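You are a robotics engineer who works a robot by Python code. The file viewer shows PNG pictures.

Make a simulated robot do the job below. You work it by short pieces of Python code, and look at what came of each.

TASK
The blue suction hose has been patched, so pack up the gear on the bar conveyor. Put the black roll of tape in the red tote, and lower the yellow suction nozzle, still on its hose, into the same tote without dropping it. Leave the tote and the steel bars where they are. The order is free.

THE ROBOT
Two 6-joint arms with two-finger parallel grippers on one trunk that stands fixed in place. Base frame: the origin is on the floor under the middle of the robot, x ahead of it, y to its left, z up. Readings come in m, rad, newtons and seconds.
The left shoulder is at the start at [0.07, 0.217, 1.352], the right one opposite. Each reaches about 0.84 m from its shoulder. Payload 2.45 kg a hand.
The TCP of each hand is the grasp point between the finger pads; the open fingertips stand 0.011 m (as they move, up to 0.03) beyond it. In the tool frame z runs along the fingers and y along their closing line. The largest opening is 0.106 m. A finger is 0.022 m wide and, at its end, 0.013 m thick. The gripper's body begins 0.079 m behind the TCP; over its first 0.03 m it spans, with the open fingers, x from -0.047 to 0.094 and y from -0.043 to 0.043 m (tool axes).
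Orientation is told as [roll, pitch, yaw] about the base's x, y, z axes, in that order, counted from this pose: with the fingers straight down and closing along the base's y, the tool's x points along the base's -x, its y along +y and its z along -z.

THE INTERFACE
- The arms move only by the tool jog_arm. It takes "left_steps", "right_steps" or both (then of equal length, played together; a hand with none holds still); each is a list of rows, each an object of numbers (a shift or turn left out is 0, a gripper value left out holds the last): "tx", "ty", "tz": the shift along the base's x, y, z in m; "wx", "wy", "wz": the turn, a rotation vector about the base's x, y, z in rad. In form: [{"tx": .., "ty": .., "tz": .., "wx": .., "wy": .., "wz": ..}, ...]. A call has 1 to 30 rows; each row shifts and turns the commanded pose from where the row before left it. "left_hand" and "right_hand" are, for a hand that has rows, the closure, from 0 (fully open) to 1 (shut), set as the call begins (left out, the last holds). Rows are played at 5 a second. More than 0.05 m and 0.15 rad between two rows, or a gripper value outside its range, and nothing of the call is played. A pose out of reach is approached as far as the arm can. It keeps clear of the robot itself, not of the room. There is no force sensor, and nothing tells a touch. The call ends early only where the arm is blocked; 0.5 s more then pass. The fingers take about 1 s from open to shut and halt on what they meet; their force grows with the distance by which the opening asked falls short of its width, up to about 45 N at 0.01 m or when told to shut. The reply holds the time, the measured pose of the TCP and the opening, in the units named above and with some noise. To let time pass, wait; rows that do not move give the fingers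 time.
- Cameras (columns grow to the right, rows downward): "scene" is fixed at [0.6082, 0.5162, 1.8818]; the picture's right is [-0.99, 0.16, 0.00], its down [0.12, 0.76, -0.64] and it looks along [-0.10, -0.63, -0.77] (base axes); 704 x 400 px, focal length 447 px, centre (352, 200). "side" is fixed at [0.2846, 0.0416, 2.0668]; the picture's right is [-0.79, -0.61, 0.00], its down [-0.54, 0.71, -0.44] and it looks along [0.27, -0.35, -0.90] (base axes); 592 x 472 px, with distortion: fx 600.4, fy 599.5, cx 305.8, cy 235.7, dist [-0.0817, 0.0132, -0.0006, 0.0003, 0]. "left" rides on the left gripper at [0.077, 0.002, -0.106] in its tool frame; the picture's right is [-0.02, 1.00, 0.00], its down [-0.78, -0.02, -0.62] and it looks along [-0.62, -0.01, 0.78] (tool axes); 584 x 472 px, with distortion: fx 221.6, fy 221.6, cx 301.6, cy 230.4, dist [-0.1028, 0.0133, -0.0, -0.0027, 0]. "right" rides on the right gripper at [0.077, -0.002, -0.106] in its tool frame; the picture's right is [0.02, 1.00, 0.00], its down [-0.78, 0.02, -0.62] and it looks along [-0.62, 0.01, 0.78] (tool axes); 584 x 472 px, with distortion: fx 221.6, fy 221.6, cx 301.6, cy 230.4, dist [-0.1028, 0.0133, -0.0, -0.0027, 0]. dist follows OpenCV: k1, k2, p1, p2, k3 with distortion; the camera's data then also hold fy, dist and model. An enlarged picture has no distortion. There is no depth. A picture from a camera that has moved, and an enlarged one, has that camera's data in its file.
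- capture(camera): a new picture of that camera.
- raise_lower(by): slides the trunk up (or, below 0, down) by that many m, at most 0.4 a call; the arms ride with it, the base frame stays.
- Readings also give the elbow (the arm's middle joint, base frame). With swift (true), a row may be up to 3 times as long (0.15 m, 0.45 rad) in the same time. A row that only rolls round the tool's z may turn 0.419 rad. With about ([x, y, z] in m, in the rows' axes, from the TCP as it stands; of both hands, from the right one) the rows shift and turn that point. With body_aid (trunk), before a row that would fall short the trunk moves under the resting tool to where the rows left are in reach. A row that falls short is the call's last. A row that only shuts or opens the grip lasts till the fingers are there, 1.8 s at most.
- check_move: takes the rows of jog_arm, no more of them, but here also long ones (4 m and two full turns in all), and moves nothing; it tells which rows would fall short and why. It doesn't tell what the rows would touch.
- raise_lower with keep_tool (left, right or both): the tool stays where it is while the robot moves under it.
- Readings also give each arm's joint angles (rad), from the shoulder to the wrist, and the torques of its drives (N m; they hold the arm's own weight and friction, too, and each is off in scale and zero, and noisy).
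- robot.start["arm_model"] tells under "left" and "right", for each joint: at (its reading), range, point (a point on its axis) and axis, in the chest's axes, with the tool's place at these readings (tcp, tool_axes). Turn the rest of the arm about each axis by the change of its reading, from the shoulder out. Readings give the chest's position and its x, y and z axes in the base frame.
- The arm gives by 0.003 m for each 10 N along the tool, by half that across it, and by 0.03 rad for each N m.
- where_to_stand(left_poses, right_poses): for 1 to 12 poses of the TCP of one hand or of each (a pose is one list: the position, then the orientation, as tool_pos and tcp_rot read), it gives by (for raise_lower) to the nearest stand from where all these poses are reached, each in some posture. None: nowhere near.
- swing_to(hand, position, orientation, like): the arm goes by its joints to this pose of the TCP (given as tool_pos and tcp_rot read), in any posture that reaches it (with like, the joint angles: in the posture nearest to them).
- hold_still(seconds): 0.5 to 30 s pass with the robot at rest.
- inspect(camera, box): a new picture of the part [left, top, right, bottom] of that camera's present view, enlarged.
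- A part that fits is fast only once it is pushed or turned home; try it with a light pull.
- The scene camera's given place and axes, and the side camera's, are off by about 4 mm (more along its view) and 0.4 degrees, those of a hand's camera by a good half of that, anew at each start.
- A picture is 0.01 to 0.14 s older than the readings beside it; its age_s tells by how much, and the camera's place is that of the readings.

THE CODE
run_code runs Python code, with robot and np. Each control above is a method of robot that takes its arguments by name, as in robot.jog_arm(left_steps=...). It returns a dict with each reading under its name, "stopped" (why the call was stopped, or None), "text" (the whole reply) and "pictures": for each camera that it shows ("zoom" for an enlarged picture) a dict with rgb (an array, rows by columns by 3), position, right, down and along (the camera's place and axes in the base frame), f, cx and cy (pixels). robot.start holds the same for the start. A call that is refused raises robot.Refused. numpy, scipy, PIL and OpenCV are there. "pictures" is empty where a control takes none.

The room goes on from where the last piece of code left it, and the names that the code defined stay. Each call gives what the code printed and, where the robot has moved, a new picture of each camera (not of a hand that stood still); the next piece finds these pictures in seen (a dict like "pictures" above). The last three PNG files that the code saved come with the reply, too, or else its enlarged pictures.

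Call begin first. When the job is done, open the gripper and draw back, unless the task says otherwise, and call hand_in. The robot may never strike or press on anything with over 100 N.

Request:
begin()

```text
The code runs in /workdir/runs/start0.
time: 0.0
left_tool_pos: [0.4018, 0.3367, 1.3046]
left_tcp_rot: [0.001, -0.001, -0.001]
left_gripper_width: 0.1061
left_joint angles: [0.047, 2.48, 0.0, 1.981, 2.45, -1.295, 0.257]
left_joint torques: [8.28, 7.74, 0.1, -5.79, 0.03, -0.05, -0.07]
left_elbow: [0.087, 0.4013, 1.5871]
right_tool_pos: [0.3462, -0.3652, 1.3411]
right_tcp_rot: [0.0, 0.003, 0.001]
right_gripper_width: 0.1054
right_joint angles: [0.356, 2.159, 0.0, 2.042, 2.243, -1.644, 0.389]
right_joint torques: [6.72, 8.44, -0.02, -3.08, 0.0, 0.2, -0.01]
right_elbow: [0.0436, -0.4635, 1.5173]
trunk travel left (down, up): [-0.825, 0.115]
chest position: [0.0018, 0.001, 1.3522]
chest axes: [[1.0, 0.0, -0.0018], [0.0, 1.0, 0.0002], [0.0018, -0.0002, 1.0]]
at 0 s; pictures: scene, right, left, side
```

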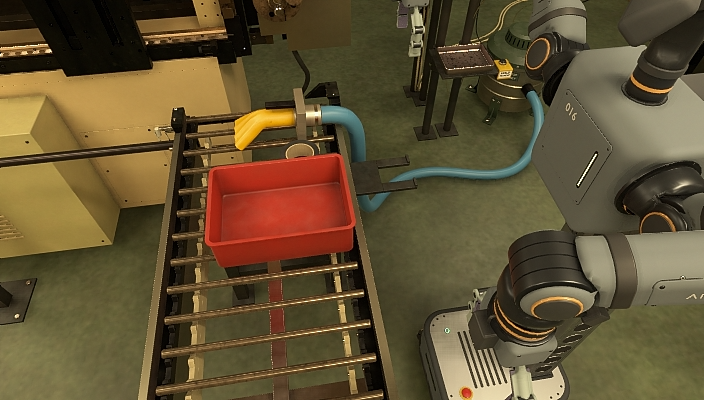

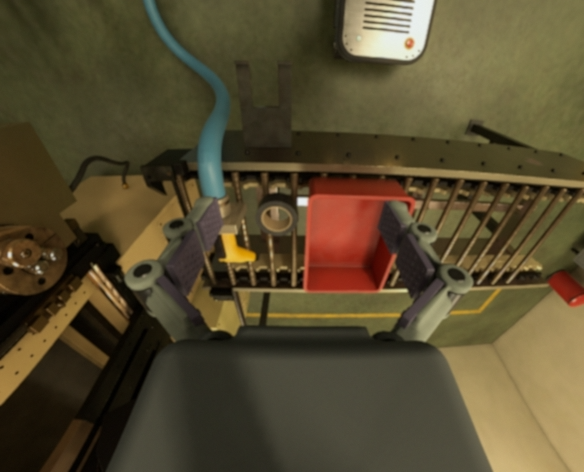

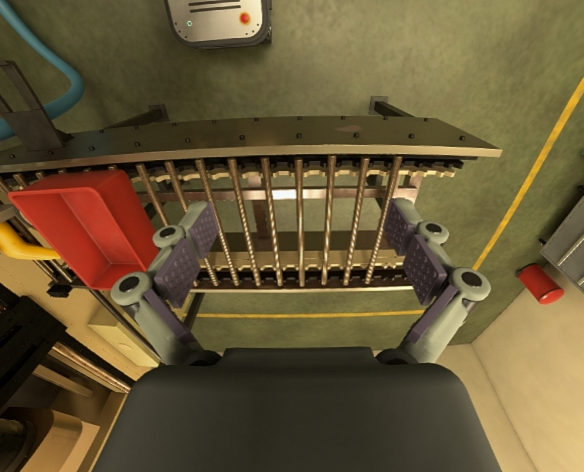

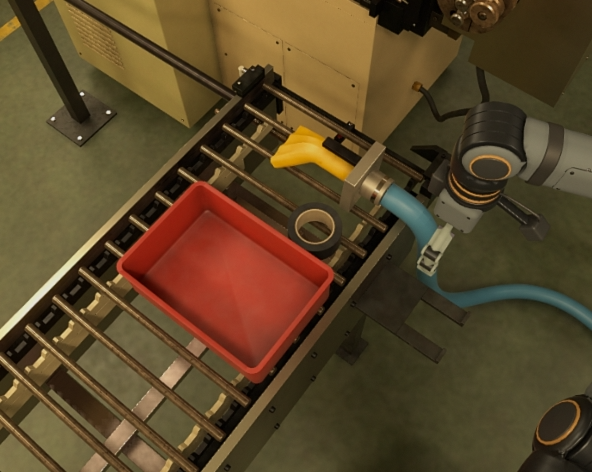

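```python
import json
print(robot.start.keys())
print(robot.start['arm_model'])
for k,p in robot.start['pictures'].items():
    print(k,{a:b for a,b in p.items() if a!='rgb'})
r1=robot.inspect(camera='side',box=[250,100,450,270])
r2=robot.inspect(camera='scene',box=[210,70,420,220])
r3=robot.inspect(camera='right',box=[170,150,330,290])
print(r1['text'])
print({a:b for a,b in r1['pictures']['zoom'].items() if a!='rgb'})
```

```text
dict_keys(['stopped', 'text', 'time', 'left_tool_pos', 'left_tcp_rot', 'left_gripper_width', 'left_joint angles', 'left_joint torques', 'left_elbow', 'right_tool_pos', 'right_tcp_rot', 'right_gripper_width', 'right_joint angles', 'right_joint torques', 'right_elbow', 'trunk travel left (down, up)', 'chest position', 'chest axes', 'pictures', 'arm_model'])
{'left': {'at': [0.0466, 2.47994, 0.0, 1.98043, 2.44992, -1.29521, 0.25709], 'range': [[-1.15192, 2.96706], [-0.40143, 2.56563], [0.0, 0.0], [0.03491, 2.51327], [-2.86234, 2.86234], [-2.00713, 0.95993], [-3.00197, 3.00197]], 'point': [[0.0676, 0.148, 0.0005], [0.0676, 0.217, 0.0005], [0.0642, 0.2719, 0.0709], [0.0858, 0.3999, 0.2364], [0.1926, 0.3913, 0.2306], [0.3968, 0.3377, 0.1715], [0.397, 0.3377, 0.1165]], 'axis': [[0.0, -1.0, 0.0002], [0.9988, 0.0, 0.0483], [0.0, 0.0, 0.0], [0.0297, 0.7889, -0.6139], [-0.9314, 0.2447, 0.2695], [-0.2542, -0.9671, -0.0005], [-0.0028, 0.0003, 1.0]], 'slides': [False, False, False, False, False, False, False], 'tcp': [0.3974, 0.3376, -0.0455], 'tool_axes': [[-1.0, 0.0001, -0.0028], [0.0001, 1.0, -0.0003], [0.0028, -0.0003, -1.0]]}, 'right': {'at': [0.35552, 2.15845, 0.0, 2.04221, 2.24292, -1.64427, 0.38868], 'range': [[-1.15192, 2.96706], [-0.40143, 2.56563], [0.0, 0.0], [0.03491, 2.51327], [-2.86234, 2.86234], [-2.00713, 0.95993], [-3.00197, 3.00197]], 'point':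 [[0.0676, -0.1473, 0.0006], [0.0676, -0.2164, 0.0006], [0.0503, -0.2907, 0.047], [0.0376, -0.464, 0.1656], [0.1403, -0.4469, 0.1918], [0.3426, -0.3641, 0.2084], [0.3427, -0.3641, 0.1534]], 'axis': [[0.0, -1.0, 0.0002], [-0.9368, -0.0001, -0.3498], [0.0, 0.0, 0.0], [-0.2911, 0.5546, 0.7795], [0.9227, 0.378, 0.0757], [0.379, -0.9254, 0.0011], [0.0025, -0.0002, -1.0]], 'slides': [False, False, False, False, False, False, False], 'tcp': [0.3431, -0.3641, -0.0086], 'tool_axes': [[-1.0, 0.0, -0.0025], [0.0, 1.0, -0.0002], [0.0025, -0.0002, -1.0]]}}
scene {'position': array([0.6082, 0.5162, 1.8818]), 'right': array([-0.9872,  0.1592,  0.    ]), 'down': array([ 0.1227,  0.7605, -0.6376]), 'along': array([-0.1015, -0.6295, -0.7704]), 'f': 446.9, 'cx': 352.0, 'cy': 200.0, 'age_s': 0.118}
right {'position': array([ 0.2714, -0.3665,  1.4482]), 'right': array([-2.100e-02,  9.998e-01,  2.000e-04]), 'down': array([0.783 , 0.0164, 0.6217]), 'along': array([ 0.6216,  0.0132, -0.7832]), 'f': 221.6, 'cx': 301.6, 'cy': 230.4, 'fy': 221.6, 'dist': array([-0.1028,  0.0133, -0.    , -0.0027,  0.    ]), 'model': 'radial', 'age_s': 0.113}
left {'position': array([0.3258, 0.3401, 1.4107]), 'right': array([ 2.010e-02,  9.998e-01, -5.000e-04]), 'down': array([ 0.7836, -0.0153,  0.6211]), 'along': array([ 0.621 , -0.0129, -0.7838]), 'f': 221.6, 'cx': 301.6, 'cy': 230.4, 'fy': 221.6, 'dist': array([-0.1028,  0.0133, -0.    , -0.0027,  0.    ]), 'model': 'radial', 'age_s': 0.124}
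side {'position': array([0.2846, 0.0416, 2.0668]), 'right': array([-0.7945, -0.6073,  0.    ]), 'down': array([-0.5439,  0.7116, -0.4447]), 'along': array([ 0.27  , -0.3533, -0.8957]), 'f': 600.4, 'cx': 305.8, 'cy': 235.7, 'fy': 599.5, 'dist': array([-0.0817,  0.0132, -0.0006,  0.0003,  0.    ]), 'model': 'radial', 'age_s': 0.102}
2.78 times; it has an f, cx and cy of its own
{'position': array([0.2846, 0.0416, 2.0668]), 'right': array([-0.7945, -0.6073,  0.    ]), 'down': array([-0.5439,  0.7116, -0.4447]), 'along': array([ 0.27  , -0.3533, -0.8957]), 'f': 1666.6, 'cx': 172.0, 'cy': 380.2, 'age_s': 0.102}
at 0 s; pictures: 002_zoom.png, 003_zoom.png, 004_zoom.png
```

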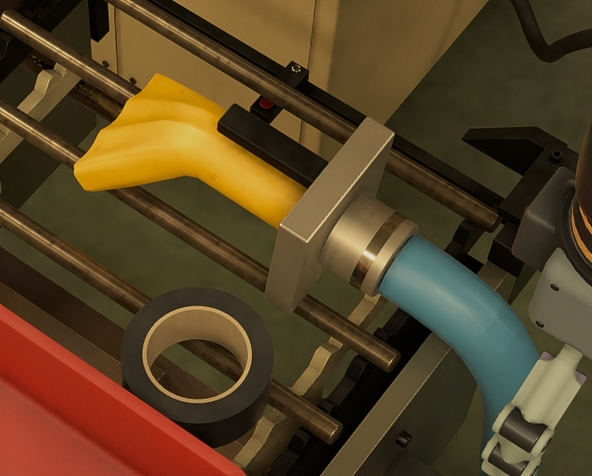

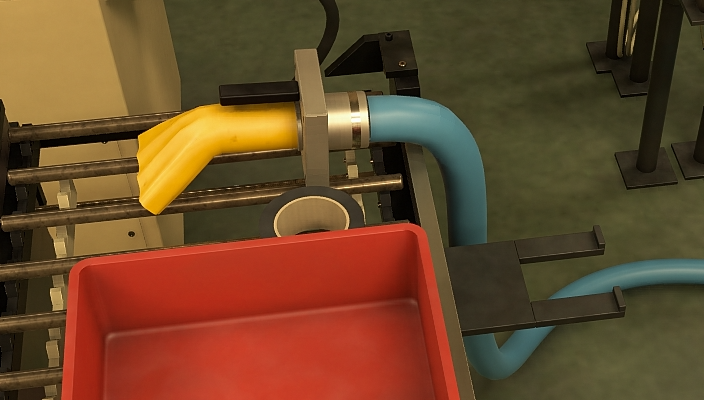

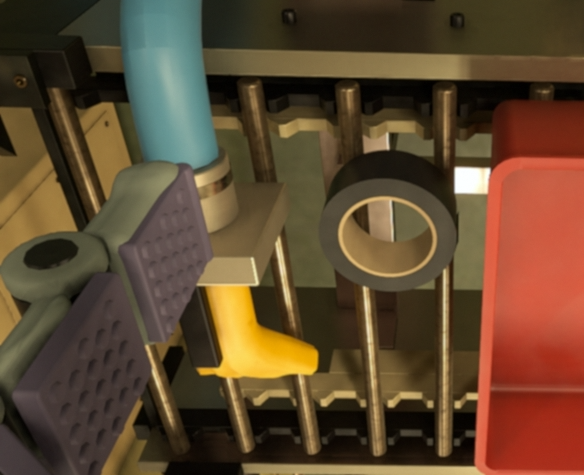

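```python
import cv2
from PIL import Image, ImageDraw
def ray(p,u,v):
    K=np.array([[p['f'],0,p['cx']],[0,p.get('fy',p['f']),p['cy']],[0,0,1.]])
    d=np.array(p.get('dist',np.zeros(5)),float)
    xy=cv2.undistortPointsIter(np.array([[[u,v]]],float),K,d,None,None,(3,100,1e-9))[0,0]
    r=xy[0]*np.array(p['right'])+xy[1]*np.array(p['down'])+np.array(p['along'])
    return np.array(p['position'],float),r/np.linalg.norm(r)
def tri(*obs):
    A=np.zeros((3,3));b=np.zeros(3);rs=[]
    for p,u,v in obs:
        o,r=ray(p,u,v);M=np.eye(3)-np.outer(r,r);A+=M;b+=M@o;rs.append((o,M))
    x=np.linalg.solve(A,b)
    return x.round(4),[round(float(np.linalg.norm(M@(x-o))),4) for o,M in rs]
def onz(p,u,v,z):
    o,r=ray(p,u,v);return (o+r*(z-o[2])/r[2]).round(4)
def proj(p,X):
    X=np.atleast_2d(np.array(X,float))-np.array(p['position'])
    c=np.stack([X@np.array(p['right']),X@np.array(p['down']),X@np.array(p['along'])],1)
    K=np.array([[p['f'],0,p['cx']],[0,p.get('fy',p['f']),p['cy']],[0,0,1.]])
    return cv2.projectPoints(c,np.zeros(3),np.zeros(3),K,np.array(p.get('dist',np.zeros(5)),float))[0][:,0]
S=robot.start['pictures']
z1=r1['pictures']['zoom'];z2=r2['pictures']['zoom'];z3=r3['pictures']['zoom']
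print('tape top ctr',tri((z1,197,354),(z2,311,217),(z3,388,236)))
print('flange top corners')
print(tri((z1,367,118),(z2,295,50)))
print(tri((z1,393,132),(z2,316,49)))
print(tri((z1,280,226),(z2,302,116),(z3,255,282)))
print(tri((z1,304,241),(z2,327,115),(z3,251,258)))
print('nozzle tip',tri((z1,80,186),(z2,155,213),(z3,317,360)))
print('lever end',tri((z1,219,124),(z2,221,98)),tri((z1,232,103),(z2,220,86)))
print('tote')
for a,b in [((200,181),(209,168)),((334,272),(341,154)),((256,378),(356,226)),((117,266),(205,245))]:
    print(tri((S['side'],*a),(S['scene'],*b)))
print('bar ends',tri((z1,392,360),(z2,401,181),(z3,249,85)),tri((z1,334,431),(z3,348,86)))
r4=robot.inspect(camera='side',box=[100,160,360,400])
r5=robot.inspect(camera='scene',box=[170,130,420,290])
r6=robot.inspect(camera='scene',box=[340,30,600,230])
```

```text
tape top ctr (array([ 0.6096, -0.4214,  0.9782]), [0.0054, 0.0032, 0.0032])
flange top corners
(array([ 0.6044, -0.6119,  1.0603]), [0.0004, 0.0004])
(array([ 0.5817, -0.6135,  1.0586]), [0.0016, 0.0016])
(array([ 0.6056, -0.5123,  1.0433]), [0.0045, 0.0025, 0.0027])
(array([ 0.5813, -0.51  ,  1.0456]), [0.005, 0.0027, 0.0031])
nozzle tip (array([ 0.7862, -0.5015,  0.9397]), [0.0056, 0.0032, 0.0052])
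lever end (array([ 0.6898, -0.5451,  1.0555]), [0.0004, 0.0004]) (array([ 0.6909, -0.5633,  1.0586]), [0.0009, 0.0009])
tote
(array([ 0.843 , -0.3348,  1.0387]), [0.0046, 0.0046])
(array([ 0.5036, -0.3325,  1.0436]), [0.0028, 0.0028])
(array([ 0.4987, -0.096 ,  1.0338]), [0.0014, 0.0014])
(array([ 0.8461, -0.1001,  1.0292]), [0.0029, 0.0029])
bar ends (array([ 0.5028, -0.5268,  0.9256]), [0.0026, 0.0037, 0.0035]) (array([ 0.5094, -0.4558,  0.9113]), [0.0012, 0.0012])
at 0 s; pictures: 005_zoom.png, 006_zoom.png, 007_zoom.png
```

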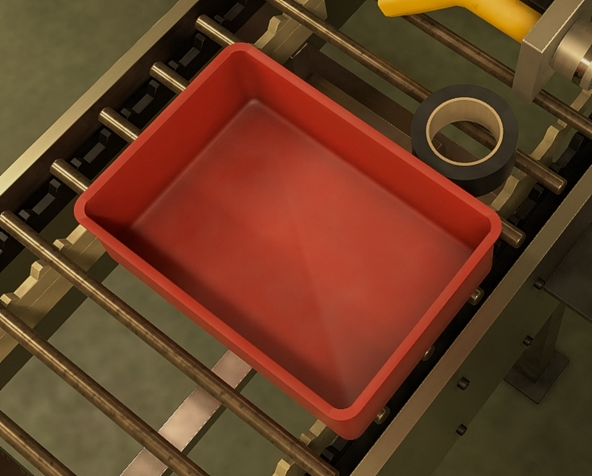

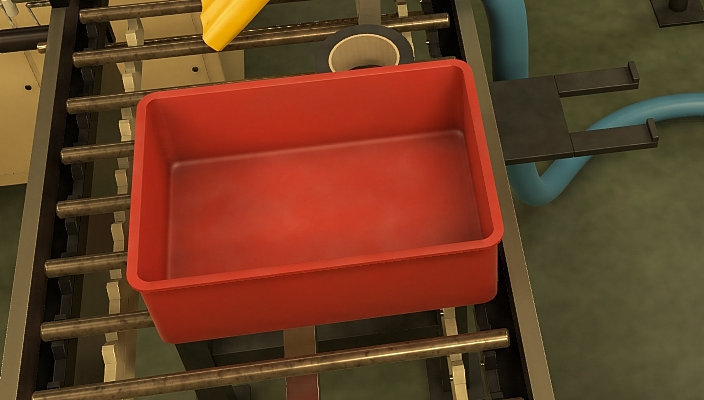

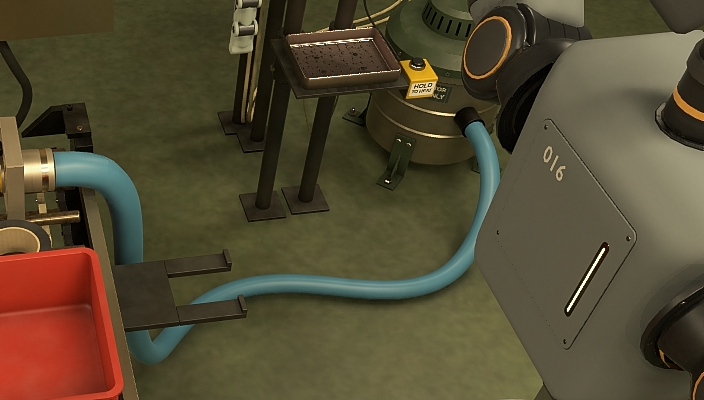

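```python
z4=r4['pictures']['zoom'];z5=r5['pictures']['zoom'];z6=r6['pictures']['zoom']
r7=robot.inspect(camera='side',box=[340,180,592,400]);z7=r7['pictures']['zoom']
r8=robot.inspect(camera='right',box=[120,0,340,180]);z8=r8['pictures']['zoom']
r9=robot.inspect(camera='left',box=[0,0,200,300]);z9=r9['pictures']['zoom']
print('tote corners',tri((z4,240,46),(z5,141,96)),tri((z4,500,222),(z5,465,62)),tri((z4,345,421),(z5,500,240)),tri((z4,77,211),(z5,130,285)))
print('floor',tri((z4,254,101),(z5,174,164)))
print('fork',tri((S['side'],467,313),(S['scene'],408,157),(S['right'],236,63)),tri((S['side'],439,361),(S['scene'],417,186),(S['right'],290,64)))
print('hose on floor',[onz(z6,*a,0.025) for a in [(260,285),(400,290),(465,255),(490,180)]])
```

```text
tote corners (array([ 0.8385, -0.3308,  1.0406]), [0.0045, 0.0045]) (array([ 0.5052, -0.3313,  1.0415]), [0.002, 0.002]) (array([ 0.5044, -0.0985,  1.0332]), [0.0006, 0.0006]) (array([ 0.8421, -0.0997,  1.0325]), [0.0035, 0.0035])
floor (array([ 0.8285, -0.3216,  0.9426]), [0.0017, 0.0017])
fork (array([ 0.2611, -0.5169,  0.8145]), [0.0031, 0.011, 0.0084]) (array([ 0.2593, -0.3902,  0.8066]), [0.0029, 0.0085, 0.0112])
hose on floor [array([-0.0726, -1.1361,  0.025 ]), array([-0.4584, -1.0543,  0.025 ]), array([-0.6963, -1.1572,  0.025 ]), array([-0.9099, -1.4616,  0.025 ])]
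at 0 s; pictures: 008_zoom.png, 009_zoom.png, 010_zoom.png
```

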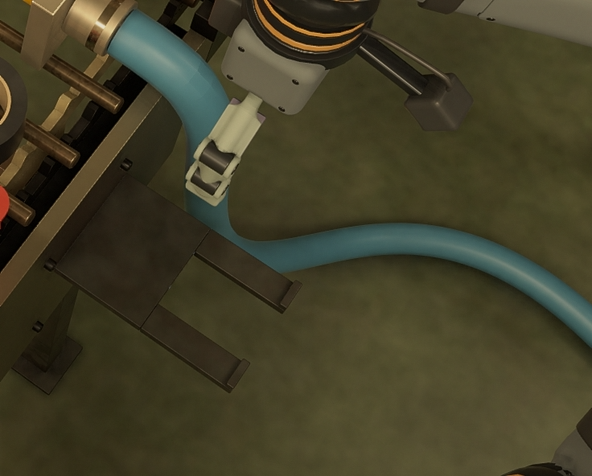

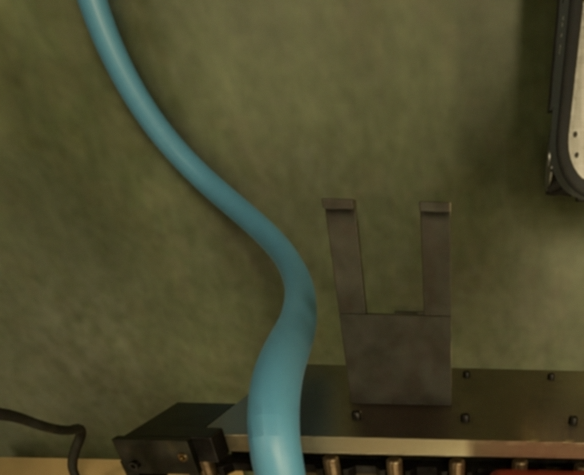

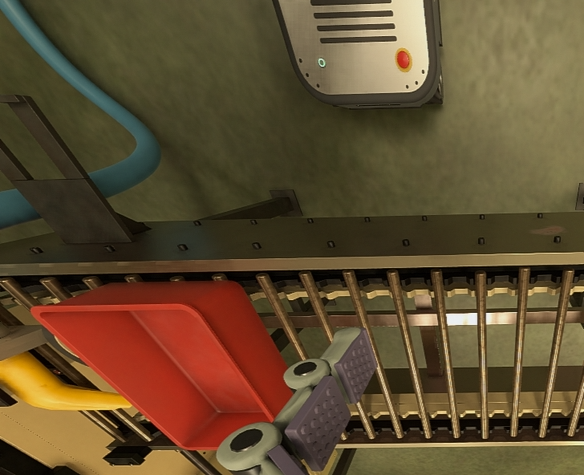

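```python
from scipy.spatial.transform import Rotation as Rot
R0=np.array([[-1,0,0],[0,1,0],[0,0,-1.]])
def Rm(rpy): return Rot.from_euler('xyz',rpy).as_matrix()
def rpy_of(R): return Rot.from_matrix(R).as_euler('xyz')
last=dict(robot.start)
def upd(r):
    global last
    last.update({k:v for k,v in r.items() if k!='pictures'});return r
def rows_to(p0,r0,p1,r1,step=0.03,ang=0.1,n=None):
    d=np.array(p1,float)-np.array(p0,float)
    w=Rot.from_matrix(Rm(r1)@Rm(r0).T).as_rotvec()
    if n is None: n=max(1,int(np.ceil(max(np.linalg.norm(d)/step,np.linalg.norm(w)/ang))))
    return [dict(tx=d[0]/n,ty=d[1]/n,tz=d[2]/n,wx=w[0]/n,wy=w[1]/n,wz=w[2]/n) for _ in range(n)]
def show(h='right'):
    print('t',last['time'],h,'pos',last[h+'_tool_pos'],'rot',last[h+'_tcp_rot'],'w',last[h+'_gripper_width'],'\n  q',last[h+'_joint angles'],'tau',last[h+'_joint torques'],'elbow',last[h+'_elbow'],'chest',last['chest position'],'stop',last['stopped'])
cmd={h:[np.array(last[h+'_tool_pos']),np.array(last[h+'_tcp_rot'])] for h in('left','right')}
def sync(h): cmd[h]=[np.array(last[h+'_tool_pos']),np.array(last[h+'_tcp_rot'])]
def go(p,r=None,h='right',grip=None,step=0.03,ang=0.1,**kw):
    if r is None: r=cmd[h][1]
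    rows=rows_to(cmd[h][0],cmd[h][1],p,r,step,ang)
    for i in range(0,len(rows),30):
        a={h+'_steps':rows[i:i+30]}
        if grip is not None: a[h+'_hand']=grip
        res=upd(robot.jog_arm(**a,**kw))
        if res['stopped']:
            print(res['text']);sync(h);show(h);return res
    cmd[h]=[np.array(p,float),np.array(r,float)]
    show(h);return res
def chk(wps,h='right'):
    p,r=cmd[h];rows=[]
    for p1,r1 in wps:
        rows+=rows_to(p,r,p1,r1,n=1);p,r=p1,r1
    print(robot.check_move(**{h+'_steps':rows})['text'])
chk([([0.50,-0.45,1.22],[0,0,0])])
r=go([0.50,-0.45,1.22],[0,0,0])
print(r['text'])
```

```text
every row is in reach
t 2.4 right pos [0.5004, -0.4486, 1.2211] rot [0.002, 0.003, 0.001] w 0.1054 
  q [-0.44, 2.417, 0.0, 1.504, 2.436, -1.182, -0.049] tau [15.13, 8.12, -0.01, -3.73, -0.09, 0.29, 0.04] elbow [0.1915, -0.414, 1.5403] chest [0.0022, 0.0009, 1.3522] stop None
time: 2.4
left_tool_pos: [0.4013, 0.3368, 1.3054]
left_tcp_rot: [0.001, 0.0, -0.001]
left_gripper_width: 0.1061
left_joint angles: [0.051, 2.477, 0.0, 1.984, 2.447, -1.297, 0.26]
left_joint torques: [7.46, 8.11, 0.08, -5.81, 0.11, 0.04, -0.11]
left_elbow: [0.0871, 0.3999, 1.5858]
right_tool_pos: [0.5004, -0.4486, 1.2211]
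right_tcp_rot: [0.002, 0.003, 0.001]
right_gripper_width: 0.1054
right_joint angles: [-0.44, 2.417, 0.0, 1.504, 2.436, -1.182, -0.049]
right_joint torques: [15.13, 8.12, -0.01, -3.73, -0.09, 0.29, 0.04]
right_elbow: [0.1915, -0.414, 1.5403]
right joints allow a turn about the tool's z of: [2.967, -2.967]
trunk travel left (down, up): [-0.825, 0.115]
chest position: [0.0022, 0.0009, 1.3522]
chest axes: [[1.0, 0.0, -0.0021], [0.0, 1.0, 0.0003], [0.0021, -0.0003, 1.0]]
at 2 s; pictures: scene, right, side
```

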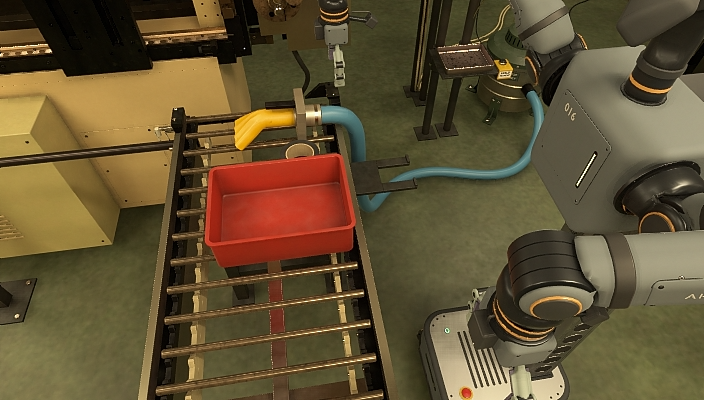

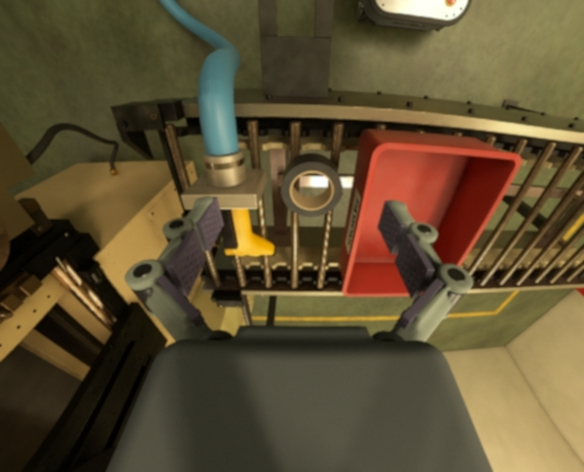

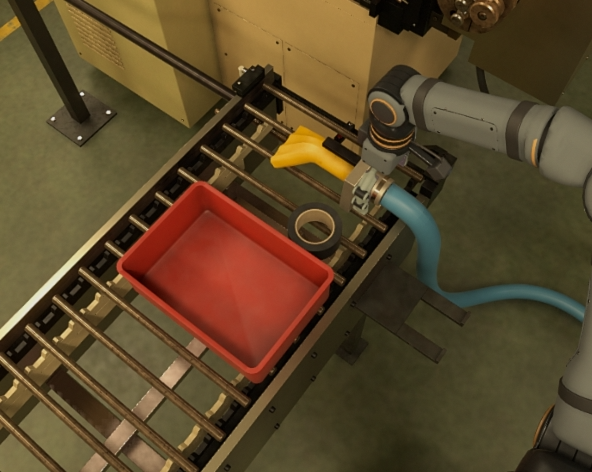

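```python
za=robot.inspect(camera='right',box=[180,120,380,280])['pictures']['zoom']
chk([([0.54,-0.55,1.20],[0,-0.3,0])])
r=go([0.54,-0.55,1.20],[0,-0.3,0])
zb=robot.inspect(camera='right',box=[210,70,430,250])['pictures']['zoom']
zc=robot.inspect(camera='scene',box=[225,75,345,165])['pictures']['zoom']
```

```text
every row is in reach
t 4.6 right pos [0.5402, -0.5508, 1.201] rot [-0.001, -0.305, 0.003] w 0.1054 
  q [-0.452, 2.171, 0.0, 1.333, 2.323, -0.962, -0.243] tau [13.95, 11.46, -0.06, -3.41, 0.04, 0.57, -0.04] elbow [0.1684, -0.4616, 1.4915] chest [0.004, 0.0007, 1.3516] stop None
at 5 s; pictures: scene, right, side, 014_zoom.png, 017_zoom.png, 018_zoom.png
```

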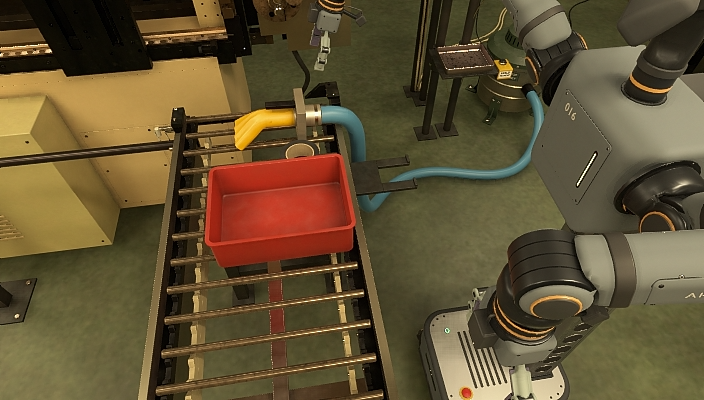

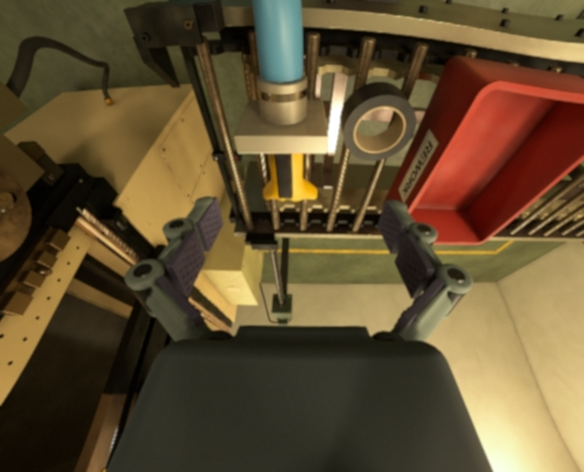

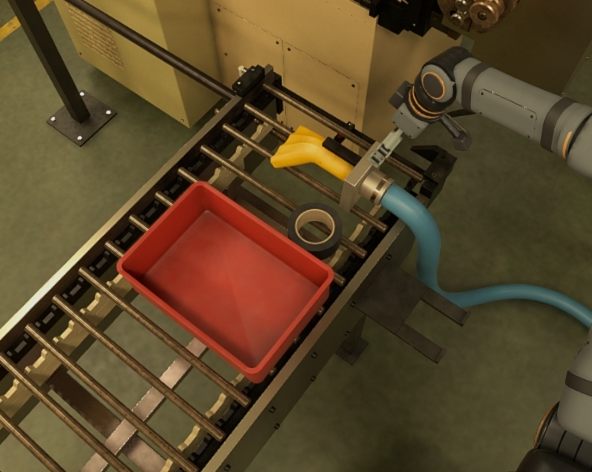

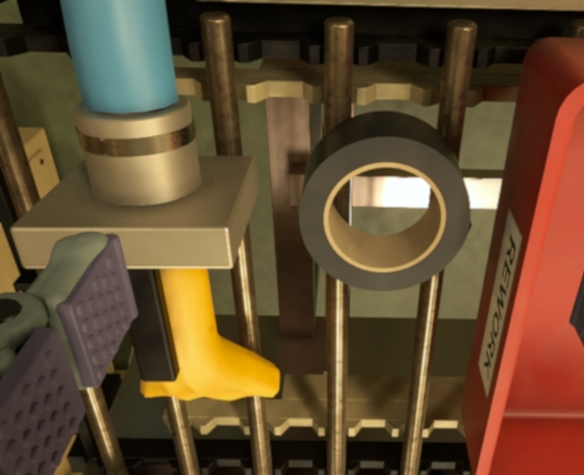

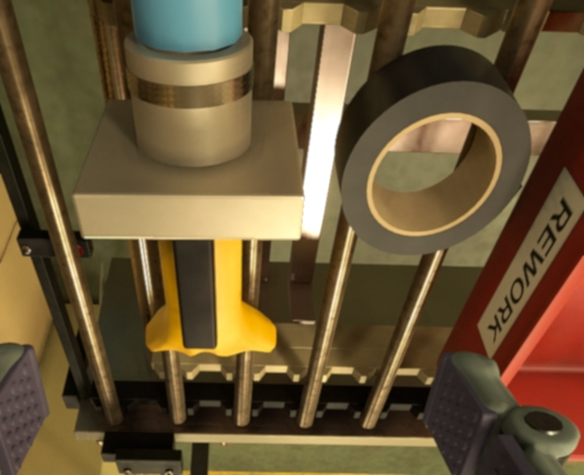

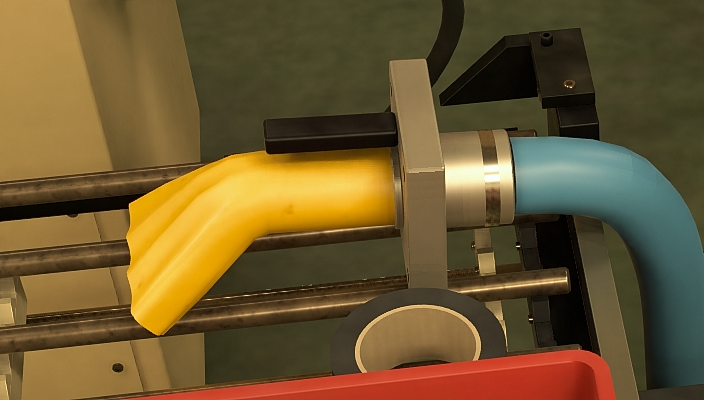

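```python
print('tape ctr',tri((za,384,216),(zb,435,174),(z3,388,236)),tri((za,384,216),(zb,435,174),(z1,197,354),(zc,418,342)))
print('flange top: near -y',tri((za,12,229),(zb,76,194),(z1,393,132),(zc,426,60)))
print('near +y',tri((za,227,229),(zb,303,197),(z1,304,241),(zc,444,170)))
print('far +y',tri((za,231,267),(zb,300,238),(z1,280,226),(zc,407,171)))
print('far -y',tri((zb,82,237),(z1,367,118),(zc,390,61)))
print('bottom near +y',tri((za,254,157),(zb,294,102),(z1,291,313)))
print('lever end top +y',tri((zb,215,347),(za,176,379),(zc,266,138),(z1,219,124)))
print('tip +y',tri((za,279,380),(zb,276,335),(zc,150,330),(z1,80,182)))
print('cuff end top',tri((zb,188,53),(za,128,112),(zc,512,155)))
for zt in (0.975,0.98,0.985):
  print(zt,'outer',[onz(za,*a,zt) for a in [(300,215),(469,215),(384,139),(384,290)]])
  print(zt,'inner',[onz(za,*a,zt) for a in [(328,216),(441,216),(384,167),(384,267)]])
print('bars',tri((za,339,22),(z3,348,86),(z1,334,431)),tri((za,215,18),(z1,392,360),(zc,568,280)))
print('tote rim corner', tri((z4,500,222),(z5,465,62),(z3,497,163)))
```

```text
tape ctr (array([ 0.6165, -0.4259,  0.9643]), [0.0005, 0.0003, 0.0008]) (array([ 0.6119, -0.4258,  0.9712]), [0.0011, 0.0029, 0.0066, 0.0046])
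flange top: near -y (array([ 0.5823, -0.622 ,  1.0498]), [0.0012, 0.0027, 0.0039, 0.0026])
near +y (array([ 0.5833, -0.5131,  1.0421]), [0.0008, 0.004, 0.0052, 0.005])
far +y (array([ 0.6055, -0.5126,  1.044 ]), [0.0009, 0.0034, 0.005, 0.0035])
far -y (array([ 0.606 , -0.6241,  1.0492]), [0.003, 0.0049, 0.0024])
bottom near +y (array([ 0.5933, -0.5138,  0.924 ]), [0.0015, 0.0014, 0.0027])
lever end top +y (array([ 0.6927, -0.5578,  1.0431]), [0.0033, 0.0016, 0.0044, 0.0056])
tip +y (array([ 0.7912, -0.5067,  0.9351]), [0.0013, 0.0025, 0.0032, 0.0054])
cuff end top (array([ 0.5344, -0.5678,  1.0075]), [0.0055, 0.0037, 0.0052])
0.975 outer [array([ 0.6109, -0.4805,  0.975 ]), array([ 0.6086, -0.3729,  0.975 ]), array([ 0.5602, -0.4295,  0.975 ]), array([ 0.6677, -0.4241,  0.975 ])]
0.975 inner [array([ 0.6112, -0.4626,  0.975 ]), array([ 0.6097, -0.3907,  0.975 ]), array([ 0.5775, -0.4286,  0.975 ]), array([ 0.6488, -0.425 ,  0.975 ])]
0.98 outer [array([ 0.6082, -0.48  ,  0.98  ]), array([ 0.6059, -0.374 ,  0.98  ]), array([ 0.5582, -0.4298,  0.98  ]), array([ 0.6642, -0.4245,  0.98  ])]
0.98 inner [array([ 0.6086, -0.4625,  0.98  ]), array([ 0.607 , -0.3915,  0.98  ]), array([ 0.5753, -0.4289,  0.98  ]), array([ 0.6456, -0.4254,  0.98  ])]
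0.985 outer [array([ 0.6056, -0.4796,  0.985 ]), array([ 0.6033, -0.3751,  0.985 ]), array([ 0.5563, -0.43  ,  0.985 ]), array([ 0.6608, -0.4248,  0.985 ])]
0.985 inner [array([ 0.6059, -0.4623,  0.985 ]), array([ 0.6044, -0.3923,  0.985 ]), array([ 0.5731, -0.4292,  0.985 ]), array([ 0.6424, -0.4257,  0.985 ])]
bars (array([ 0.511 , -0.4571,  0.9078]), [0.0012, 0.0008, 0.0019]) (array([ 0.5039, -0.5279,  0.9238]), [0.0052, 0.0022, 0.0055])
tote rim corner (array([ 0.5064, -0.3391,  1.0326]), [0.0042, 0.0039, 0.0039])
at 5 s; pictures: none, as the robot has not moved
```

```python
yaw=np.radians(70)
C=np.array([0.614,-0.426])
G=C+0.046*np.array([-np.sin(yaw),np.cos(yaw)])
print(G)
r=go([0.53,-0.43,1.22],[0,0,0.3])
r=upd(robot.raise_lower(by=-0.09));print(r['text'])
sync('right');sync('left')
chk([([G[0],G[1],1.10],[0,0,yaw]),([G[0],G[1],0.963],[0,0,yaw]),([G[0],G[1],1.12],[0,0,yaw]),([0.65,-0.175,1.12],[0,0,1.75]),([0.65,-0.175,0.965],[0,0,1.75])])
```

```text
[ 0.57077414 -0.41026707]
t 6.8 right pos [0.532, -0.4278, 1.2223] rot [0.002, -0.006, 0.299] w 0.1054 
  q [-0.548, 2.545, 0.0, 1.415, 2.594, -1.147, -0.394] tau [16.84, 6.74, -0.06, -4.74, -0.02, 0.14, -0.02] elbow [0.2214, -0.3836, 1.5497] chest [0.0021, 0.0015, 1.3523] stop None
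time: 8.5
left_tool_pos: [0.4018, 0.336, 1.2155]
left_tcp_rot: [0.001, 0.0, -0.001]
left_gripper_width: 0.1061
left_joint angles: [0.051, 2.478, 0.0, 1.983, 2.449, -1.297, 0.26]
left_joint torques: [8.51, 7.3, -0.02, -5.42, -0.07, 0.0, 0.0]
left_elbow: [0.0866, 0.3982, 1.4999]
right_tool_pos: [0.5296, -0.4282, 1.1313]
right_tcp_rot: [0.0, -0.006, 0.299]
right_gripper_width: 0.1054
right_joint angles: [-0.548, 2.545, 0.0, 1.412, 2.594, -1.148, -0.396]
right_joint torques: [15.87, 6.88, -0.19, -4.64, 0.03, 0.3, -0.01]
right_elbow: [0.2253, -0.3837, 1.4566]
trunk travel left (down, up): [-0.735, 0.205]
chest position: [0.0029, -0.001, 1.2631]
chest axes: [[1.0, 0.0, -0.0024], [0.0, 1.0, 0.0003], [0.0024, -0.0003, 1.0]]
right hand would fall short: row 1, 2, 3, 4, 5 (row 1: joint 2 at its end (1 is at the shoulder); short by 0.049 m and 0.803 rad; another posture of the arm reaches the last pose; with body_aid the robot looks for a place from which the rows are in reach)
at 9 s; pictures: scene, right, left, side
```

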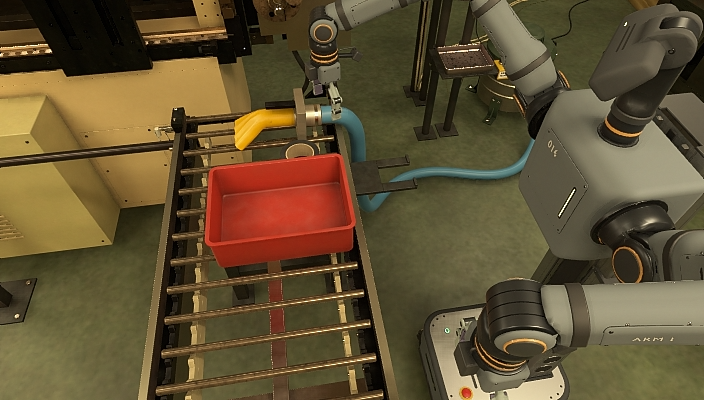

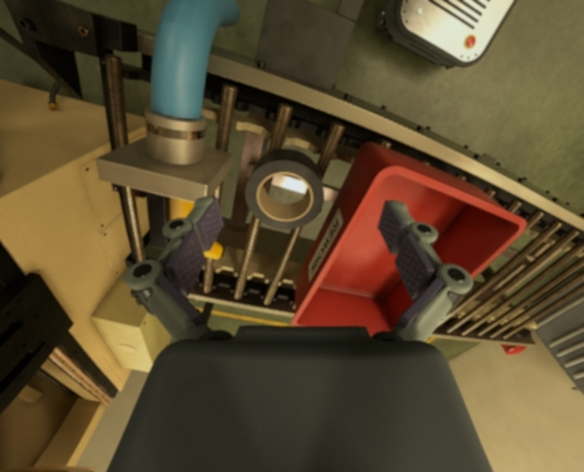

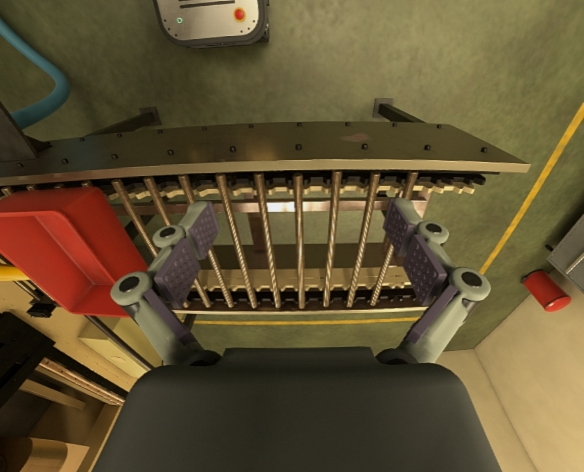

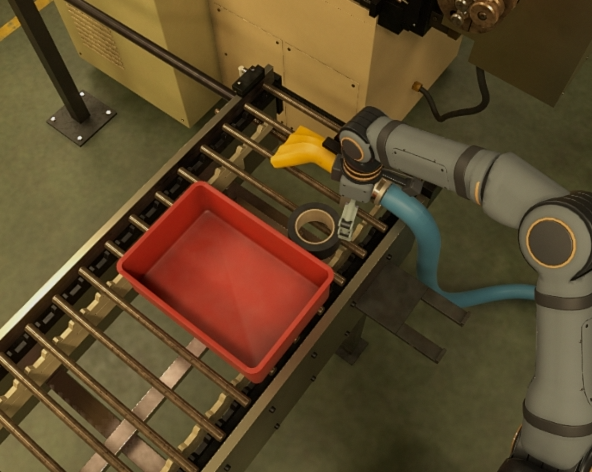

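```python
from scipy.optimize import least_squares
AM=robot.start['arm_model']
def fk(q,h='right',pts=False):
    m=AM[h];R=np.eye(3);t=np.zeros(3);P=[]
    for i in range(7):
        a=np.array(m['axis'][i]);p=np.array(m['point'][i])
        P.append(R@p+t)
        if np.linalg.norm(a)<.5: continue
        Ri=Rot.from_rotvec(a/np.linalg.norm(a)*(q[i]-m['at'][i])).as_matrix()
        t=R@(p-Ri@p)+t;R=R@Ri
    x=R@np.array(m['tcp'])+t;T=R@np.array(m['tool_axes']).T
    return (x,T,P) if pts else (x,T)
idx=[0,1,3,4,5,6]
def ik1(p,rpy,cz,q0,h='right'):
    rg=np.array(AM[h]['range'])[idx];Rt=Rm(rpy)@R0;pt=np.array(p)-np.array([0.003,0,cz])
    def f(v):
        q=np.zeros(7);q[idx]=v;x,T=fk(q,h)
        return np.r_[x-pt,0.3*Rot.from_matrix(T@Rt.T).as_rotvec()]
    s=least_squares(f,np.clip(np.array(q0)[idx],rg[:,0]+1e-4,rg[:,1]-1e-4),bounds=(rg[:,0],rg[:,1]),max_nfev=60)
    q=np.zeros(7);q[idx]=s.x;return q,np.linalg.norm(s.fun)
def ikall(p,rpy,cz,h='right',n=25):
    rg=np.array(AM[h]['range']);out=[];rs=np.random.RandomState(0)
    for _ in range(n):
        q,e=ik1(p,rpy,cz,rs.uniform(rg[:,0],rg[:,1]),h)
        if e<1e-3 and not any(np.abs(q-o).max()<.05 for o in out): out.append(q)
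    for q in out: print('   ',q.round(2),'elbow',(fk(q,h,True)[2][3]+[0,0,cz]).round(2))
    return out
print(fk(last['right_joint angles'])[0]+last['chest position'],last['right_tool_pos'])
for name,p,rp in [('pick',[.571,-.41,.963],[0,0,1.22]),('place',[.65,-.175,.965],[0,0,1.75]),('cuff',[.557,-.568,.99],[0,-.26,0]),('cuffT',[.58,-.265,1.04],[0,-0.05,0])]:
    for cz in (1.26,1.4):
        print(name,cz);ikall(p,rp,cz)
```

```text
[ 0.52837963 -0.42901769  1.13553341] [0.5296, -0.4282, 1.1313]
pick 1.26
    [ 0.72  0.46  0.    1.22  0.37 -1.97 -1.39] elbow [ 0.27 -0.35  1.08]
pick 1.4
    [ 0.63  0.39  0.    0.94  0.31 -1.61 -1.45] elbow [ 0.26 -0.33  1.2 ]
place 1.26
    [ 0.97 -0.08  0.    0.88 -0.05 -1.86 -1.7 ] elbow [ 0.33 -0.19  1.12]
place 1.4
    [ 1.02 -0.07  0.    0.36 -0.04 -1.38 -1.69] elbow [ 0.34 -0.2   1.27]
    [ 1.19 -0.07  0.    0.03 -0.03 -1.23 -1.68] elbow [ 0.35 -0.2   1.32]
cuff 1.26
    [ 0.65  0.85  0.    1.1   0.77 -1.64 -0.35] elbow [ 0.21 -0.44  1.12]
    [-0.94  2.3   0.    1.1   2.74 -0.76 -0.51] elbow [ 0.24 -0.44  1.35]
cuff 1.4
    [ 0.58  0.71  0.    0.83  0.7  -1.32 -0.47] elbow [ 0.22 -0.41  1.23]
cuffT 1.26
cuffT 1.4
    [ 0.58  0.12  0.    1.35  0.11 -1.88 -0.03] elbow [ 0.25 -0.25  1.17]
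at 9 s; pictures: none, as the robot has not moved
```

```python
qd=[.63,.39,0,.94,.31,-1.61,-1.45]
for cz in (1.38,1.42,1.45):
    print('cz',cz)
    for name,p,rp in [('free',[.52,-.40,1.16],[0,-.35,0.3]),('above',[.571,-.41,1.11],[0,0,1.22]),('pick',[.571,-.41,.963],[0,0,1.22]),('mid',[.61,-.29,1.11],[0,0,1.5]),('over',[.65,-.175,1.11],[0,0,1.75]),('place',[.65,-.175,.965],[0,0,1.75]),('cuff',[.557,-.568,.99],[0,-.26,0]),('cuffup',[.557,-.568,1.14],[0,-.26,0]),('back',[.42,-.45,1.14],[0,-.26,0]),('cuffTup',[.58,-.265,1.14],[0,-0.26,0]),('cuffT',[.58,-.265,1.04],[0,-0.05,0])]:
        q,e=ik1(p,rp,cz,qd);print('  ',name,q.round(2),round(e,4),(fk(q,'right',True)[2][3]+[0,0,cz]).round(2))
```

```text
cz 1.38
   free [ 0.35  0.96  0.    1.81  1.07 -1.7  -0.08] 0.0 [ 0.15 -0.46  1.23]
   above [ 0.76  0.47  0.    1.23  0.37 -2.01 -1.39] 0.0061 [ 0.27 -0.35  1.21]
   pick [ 0.63  0.4   0.    1.    0.32 -1.67 -1.43] 0.0 [ 0.25 -0.33  1.18]
   mid [ 0.85  0.16  0.    1.16  0.12 -2.01 -1.57] 0.0079 [ 0.31 -0.27  1.21]
   over [ 1.   -0.08  0.    0.91 -0.05 -1.91 -1.7 ] 0.0 [ 0.33 -0.19  1.25]
   place [ 0.96 -0.07  0.    0.53 -0.04 -1.5  -1.69] 0.0 [ 0.33 -0.2   1.24]
   cuff [ 0.57  0.74  0.    0.9   0.71 -1.37 -0.44] 0.0 [ 0.21 -0.42  1.21]
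   cuffup [ 0.71  0.86  0.    1.12  0.76 -1.7  -0.34] 0.0 [ 0.22 -0.44  1.25]
   back [-0.09  1.57  0.    1.9   1.46 -1.32  0.35] 0.0416 [ 0.1  -0.51  1.38]
   cuffTup [ 0.6   0.17  0.    1.68  0.18 -2.01  0.02] 0.0072 [ 0.26 -0.27  1.16]
   cuffT [ 0.6   0.13  0.    1.38  0.11 -1.93 -0.03] 0.0 [ 0.26 -0.25  1.15]
cz 1.42
   free [ 0.26  0.93  0.    1.79  1.03 -1.61 -0.1 ] 0.0 [ 0.14 -0.46  1.26]
   above [ 0.7   0.45  0.    1.2   0.37 -1.94 -1.39] 0.0 [ 0.26 -0.35  1.24]
   pick [ 0.64  0.37  0.    0.86  0.3  -1.54 -1.46] 0.0 [ 0.26 -0.33  1.22]
   mid [ 0.79  0.16  0.    1.15  0.12 -1.95 -1.57] 0.0 [ 0.3  -0.26  1.24]
   over [ 0.96 -0.08  0.    0.86 -0.05 -1.82 -1.7 ] 0.0 [ 0.33 -0.19  1.28]
   place [ 1.08 -0.07  0.    0.19 -0.03 -1.26 -1.68] 0.0043 [ 0.34 -0.2   1.31]
   cuff [ 0.6   0.69  0.    0.75  0.68 -1.27 -0.51] 0.0 [ 0.22 -0.41  1.25]
   cuffup [ 0.64  0.84  0.    1.09  0.76 -1.62 -0.35] 0.0 [ 0.21 -0.44  1.28]
   back [-0.22  1.57  0.    1.9   1.41 -1.19  0.36] 0.0367 [ 0.1  -0.51  1.41]
   cuffTup [ 0.54  0.16  0.    1.66  0.17 -1.94  0.02] 0.0 [ 0.24 -0.27  1.18]
   cuffT [ 0.56  0.12  0.    1.32  0.11 -1.83 -0.03] 0.0 [ 0.25 -0.25  1.19]
cz 1.45
   free [ 0.21  0.9   0.    1.77  0.99 -1.56 -0.13] 0.0 [ 0.14 -0.45  1.28]
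   above [ 0.67  0.44  0.    1.16  0.36 -1.87 -1.4 ] 0.0 [ 0.26 -0.34  1.26]
   pick [ 0.68  0.35  0.    0.72  0.28 -1.44 -1.49] 0.0 [ 0.27 -0.32  1.25]
   mid [ 0.76  0.16  0.    1.11  0.12 -1.88 -1.57] 0.0 [ 0.29 -0.26  1.26]
   over [ 0.94 -0.08  0.    0.8  -0.05 -1.75 -1.7 ] 0.0 [ 0.32 -0.19  1.3 ]
   place [ 1.03 -0.07  0.    0.19 -0.04 -1.2  -1.68] 0.0144 [ 0.34 -0.2   1.32]
   cuff [ 0.66  0.65  0.    0.6   0.65 -1.17 -0.57] 0.0 [ 0.24 -0.4   1.28]
   cuffup [ 0.6   0.82  0.    1.06  0.76 -1.55 -0.37] 0.0 [ 0.21 -0.43  1.3 ]
   back [-0.31  1.57  0.    1.89  1.38 -1.08  0.37] 0.0303 [ 0.1  -0.51  1.44]
   cuffTup [ 0.49  0.16  0.    1.64  0.16 -1.86  0.01] 0.0 [ 0.23 -0.26  1.21]
   cuffT [ 0.54  0.11  0.    1.25  0.1  -1.75 -0.04] 0.0 [ 0.25 -0.25  1.21]
at 9 s; pictures: none, as the robot has not moved
```

```python
r=upd(robot.raise_lower(by=0.147));show()
q,e=ik1([.56,-.38,1.25],[0,-.55,0.2],1.41,qd);print(q.round(2),e)
r=upd(robot.swing_to(hand='right',position=[.56,-.38,1.25],orientation=[0,-.55,0.2],like=[float(a) for a in q]))
print(r['text']);sync('right');sync('left')
```

```text
t 11.0 right pos [0.5312, -0.428, 1.2771] rot [0.001, -0.006, 0.296] w 0.1054 
  q [-0.548, 2.545, 0.0, 1.412, 2.594, -1.148, -0.396] tau [16.88, 7.38, -0.17, -4.45, -0.11, 0.14, 0.02] elbow [0.2262, -0.385, 1.6031] chest [0.0035, -0.0014, 1.4076] stop None
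[ 0.47  0.89  0.    1.84  1.   -1.65  0.05] 1.262928915448961e-10
time: 14.6
left_tool_pos: [0.4028, 0.3366, 1.3635]
left_tcp_rot: [0.001, 0.0, -0.001]
left_gripper_width: 0.1061
left_joint angles: [0.049, 2.478, 0.0, 1.983, 2.449, -1.297, 0.26]
left_joint torques: [7.75, 7.81, 0.06, -5.81, 0.05, 0.01, -0.04]
left_elbow: [0.087, 0.4024, 1.6465]
right_tool_pos: [0.5611, -0.3793, 1.25]
right_tcp_rot: [0.0, -0.544, 0.203]
right_gripper_width: 0.1054
right_joint angles: [0.476, 0.897, 0.0, 1.848, 1.005, -1.66, 0.054]
right_joint torques: [13.6, 8.75, 0.05, 4.82, 0.0, 1.0, -0.02]
right_elbow: [0.1819, -0.4516, 1.2582]
trunk travel left (down, up): [-0.882, 0.058]
chest position: [0.0025, -0.0015, 1.4095]
chest axes: [[1.0, 0.0001, -0.0023], [-0.0001, 1.0, 0.0003], [0.0023, -0.0003, 1.0]]
at 15 s; pictures: scene, right, left, side
```

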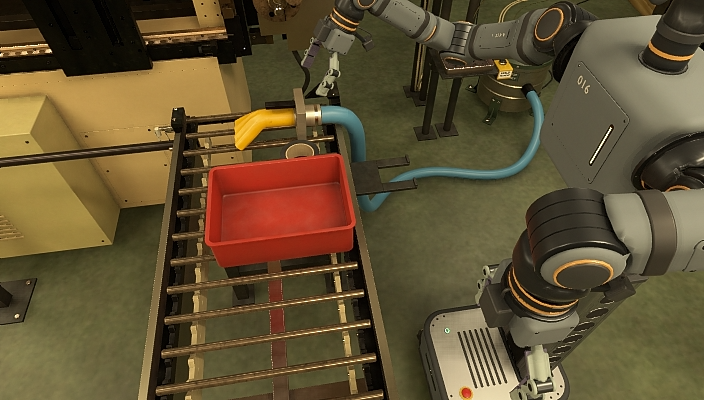

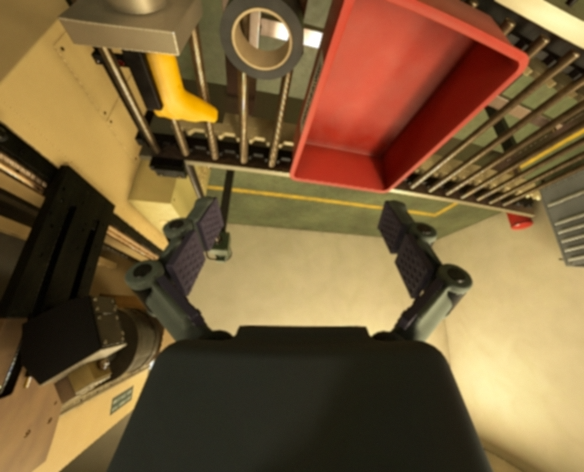

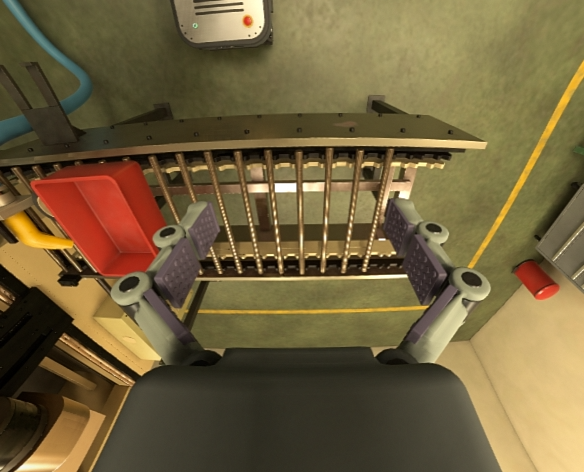

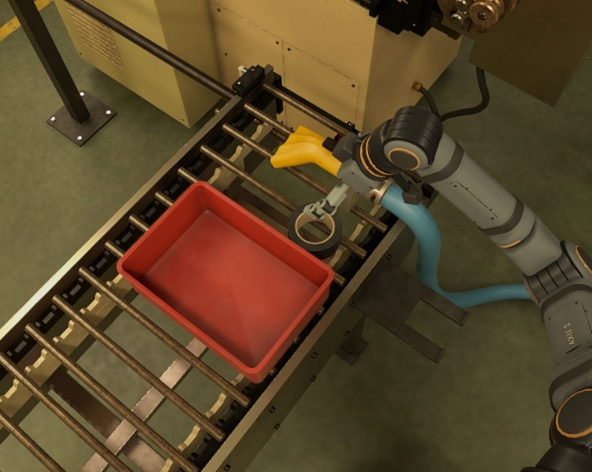

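```python
chk([([G[0],G[1],1.09],[0,0,yaw]),([G[0],G[1],0.963],[0,0,yaw]),([G[0],G[1],1.11],[0,0,yaw]),([0.65,-0.175,1.11],[0,0,1.75]),([0.65,-0.175,0.968],[0,0,1.75])])
r=go([G[0],G[1],1.09],[0,0,yaw],grip=0.55)
zd=robot.inspect(camera='right',box=[220,100,440,300])['pictures']['zoom']
```

```text
every row is in reach
t 17.5 right pos [0.5698, -0.4108, 1.0909] rot [0.005, -0.01, 1.22] w 0.0471 
  q [0.681, 0.466, 0.0, 1.22, 0.394, -1.93, -1.382] tau [17.76, 5.27, -0.09, 7.88, -0.07, 0.31, -0.03] elbow [0.2584, -0.3498, 1.2195] chest [0.0042, -0.0002, 1.409] stop None
at 17 s; pictures: scene, right, side, 029_zoom.png
```

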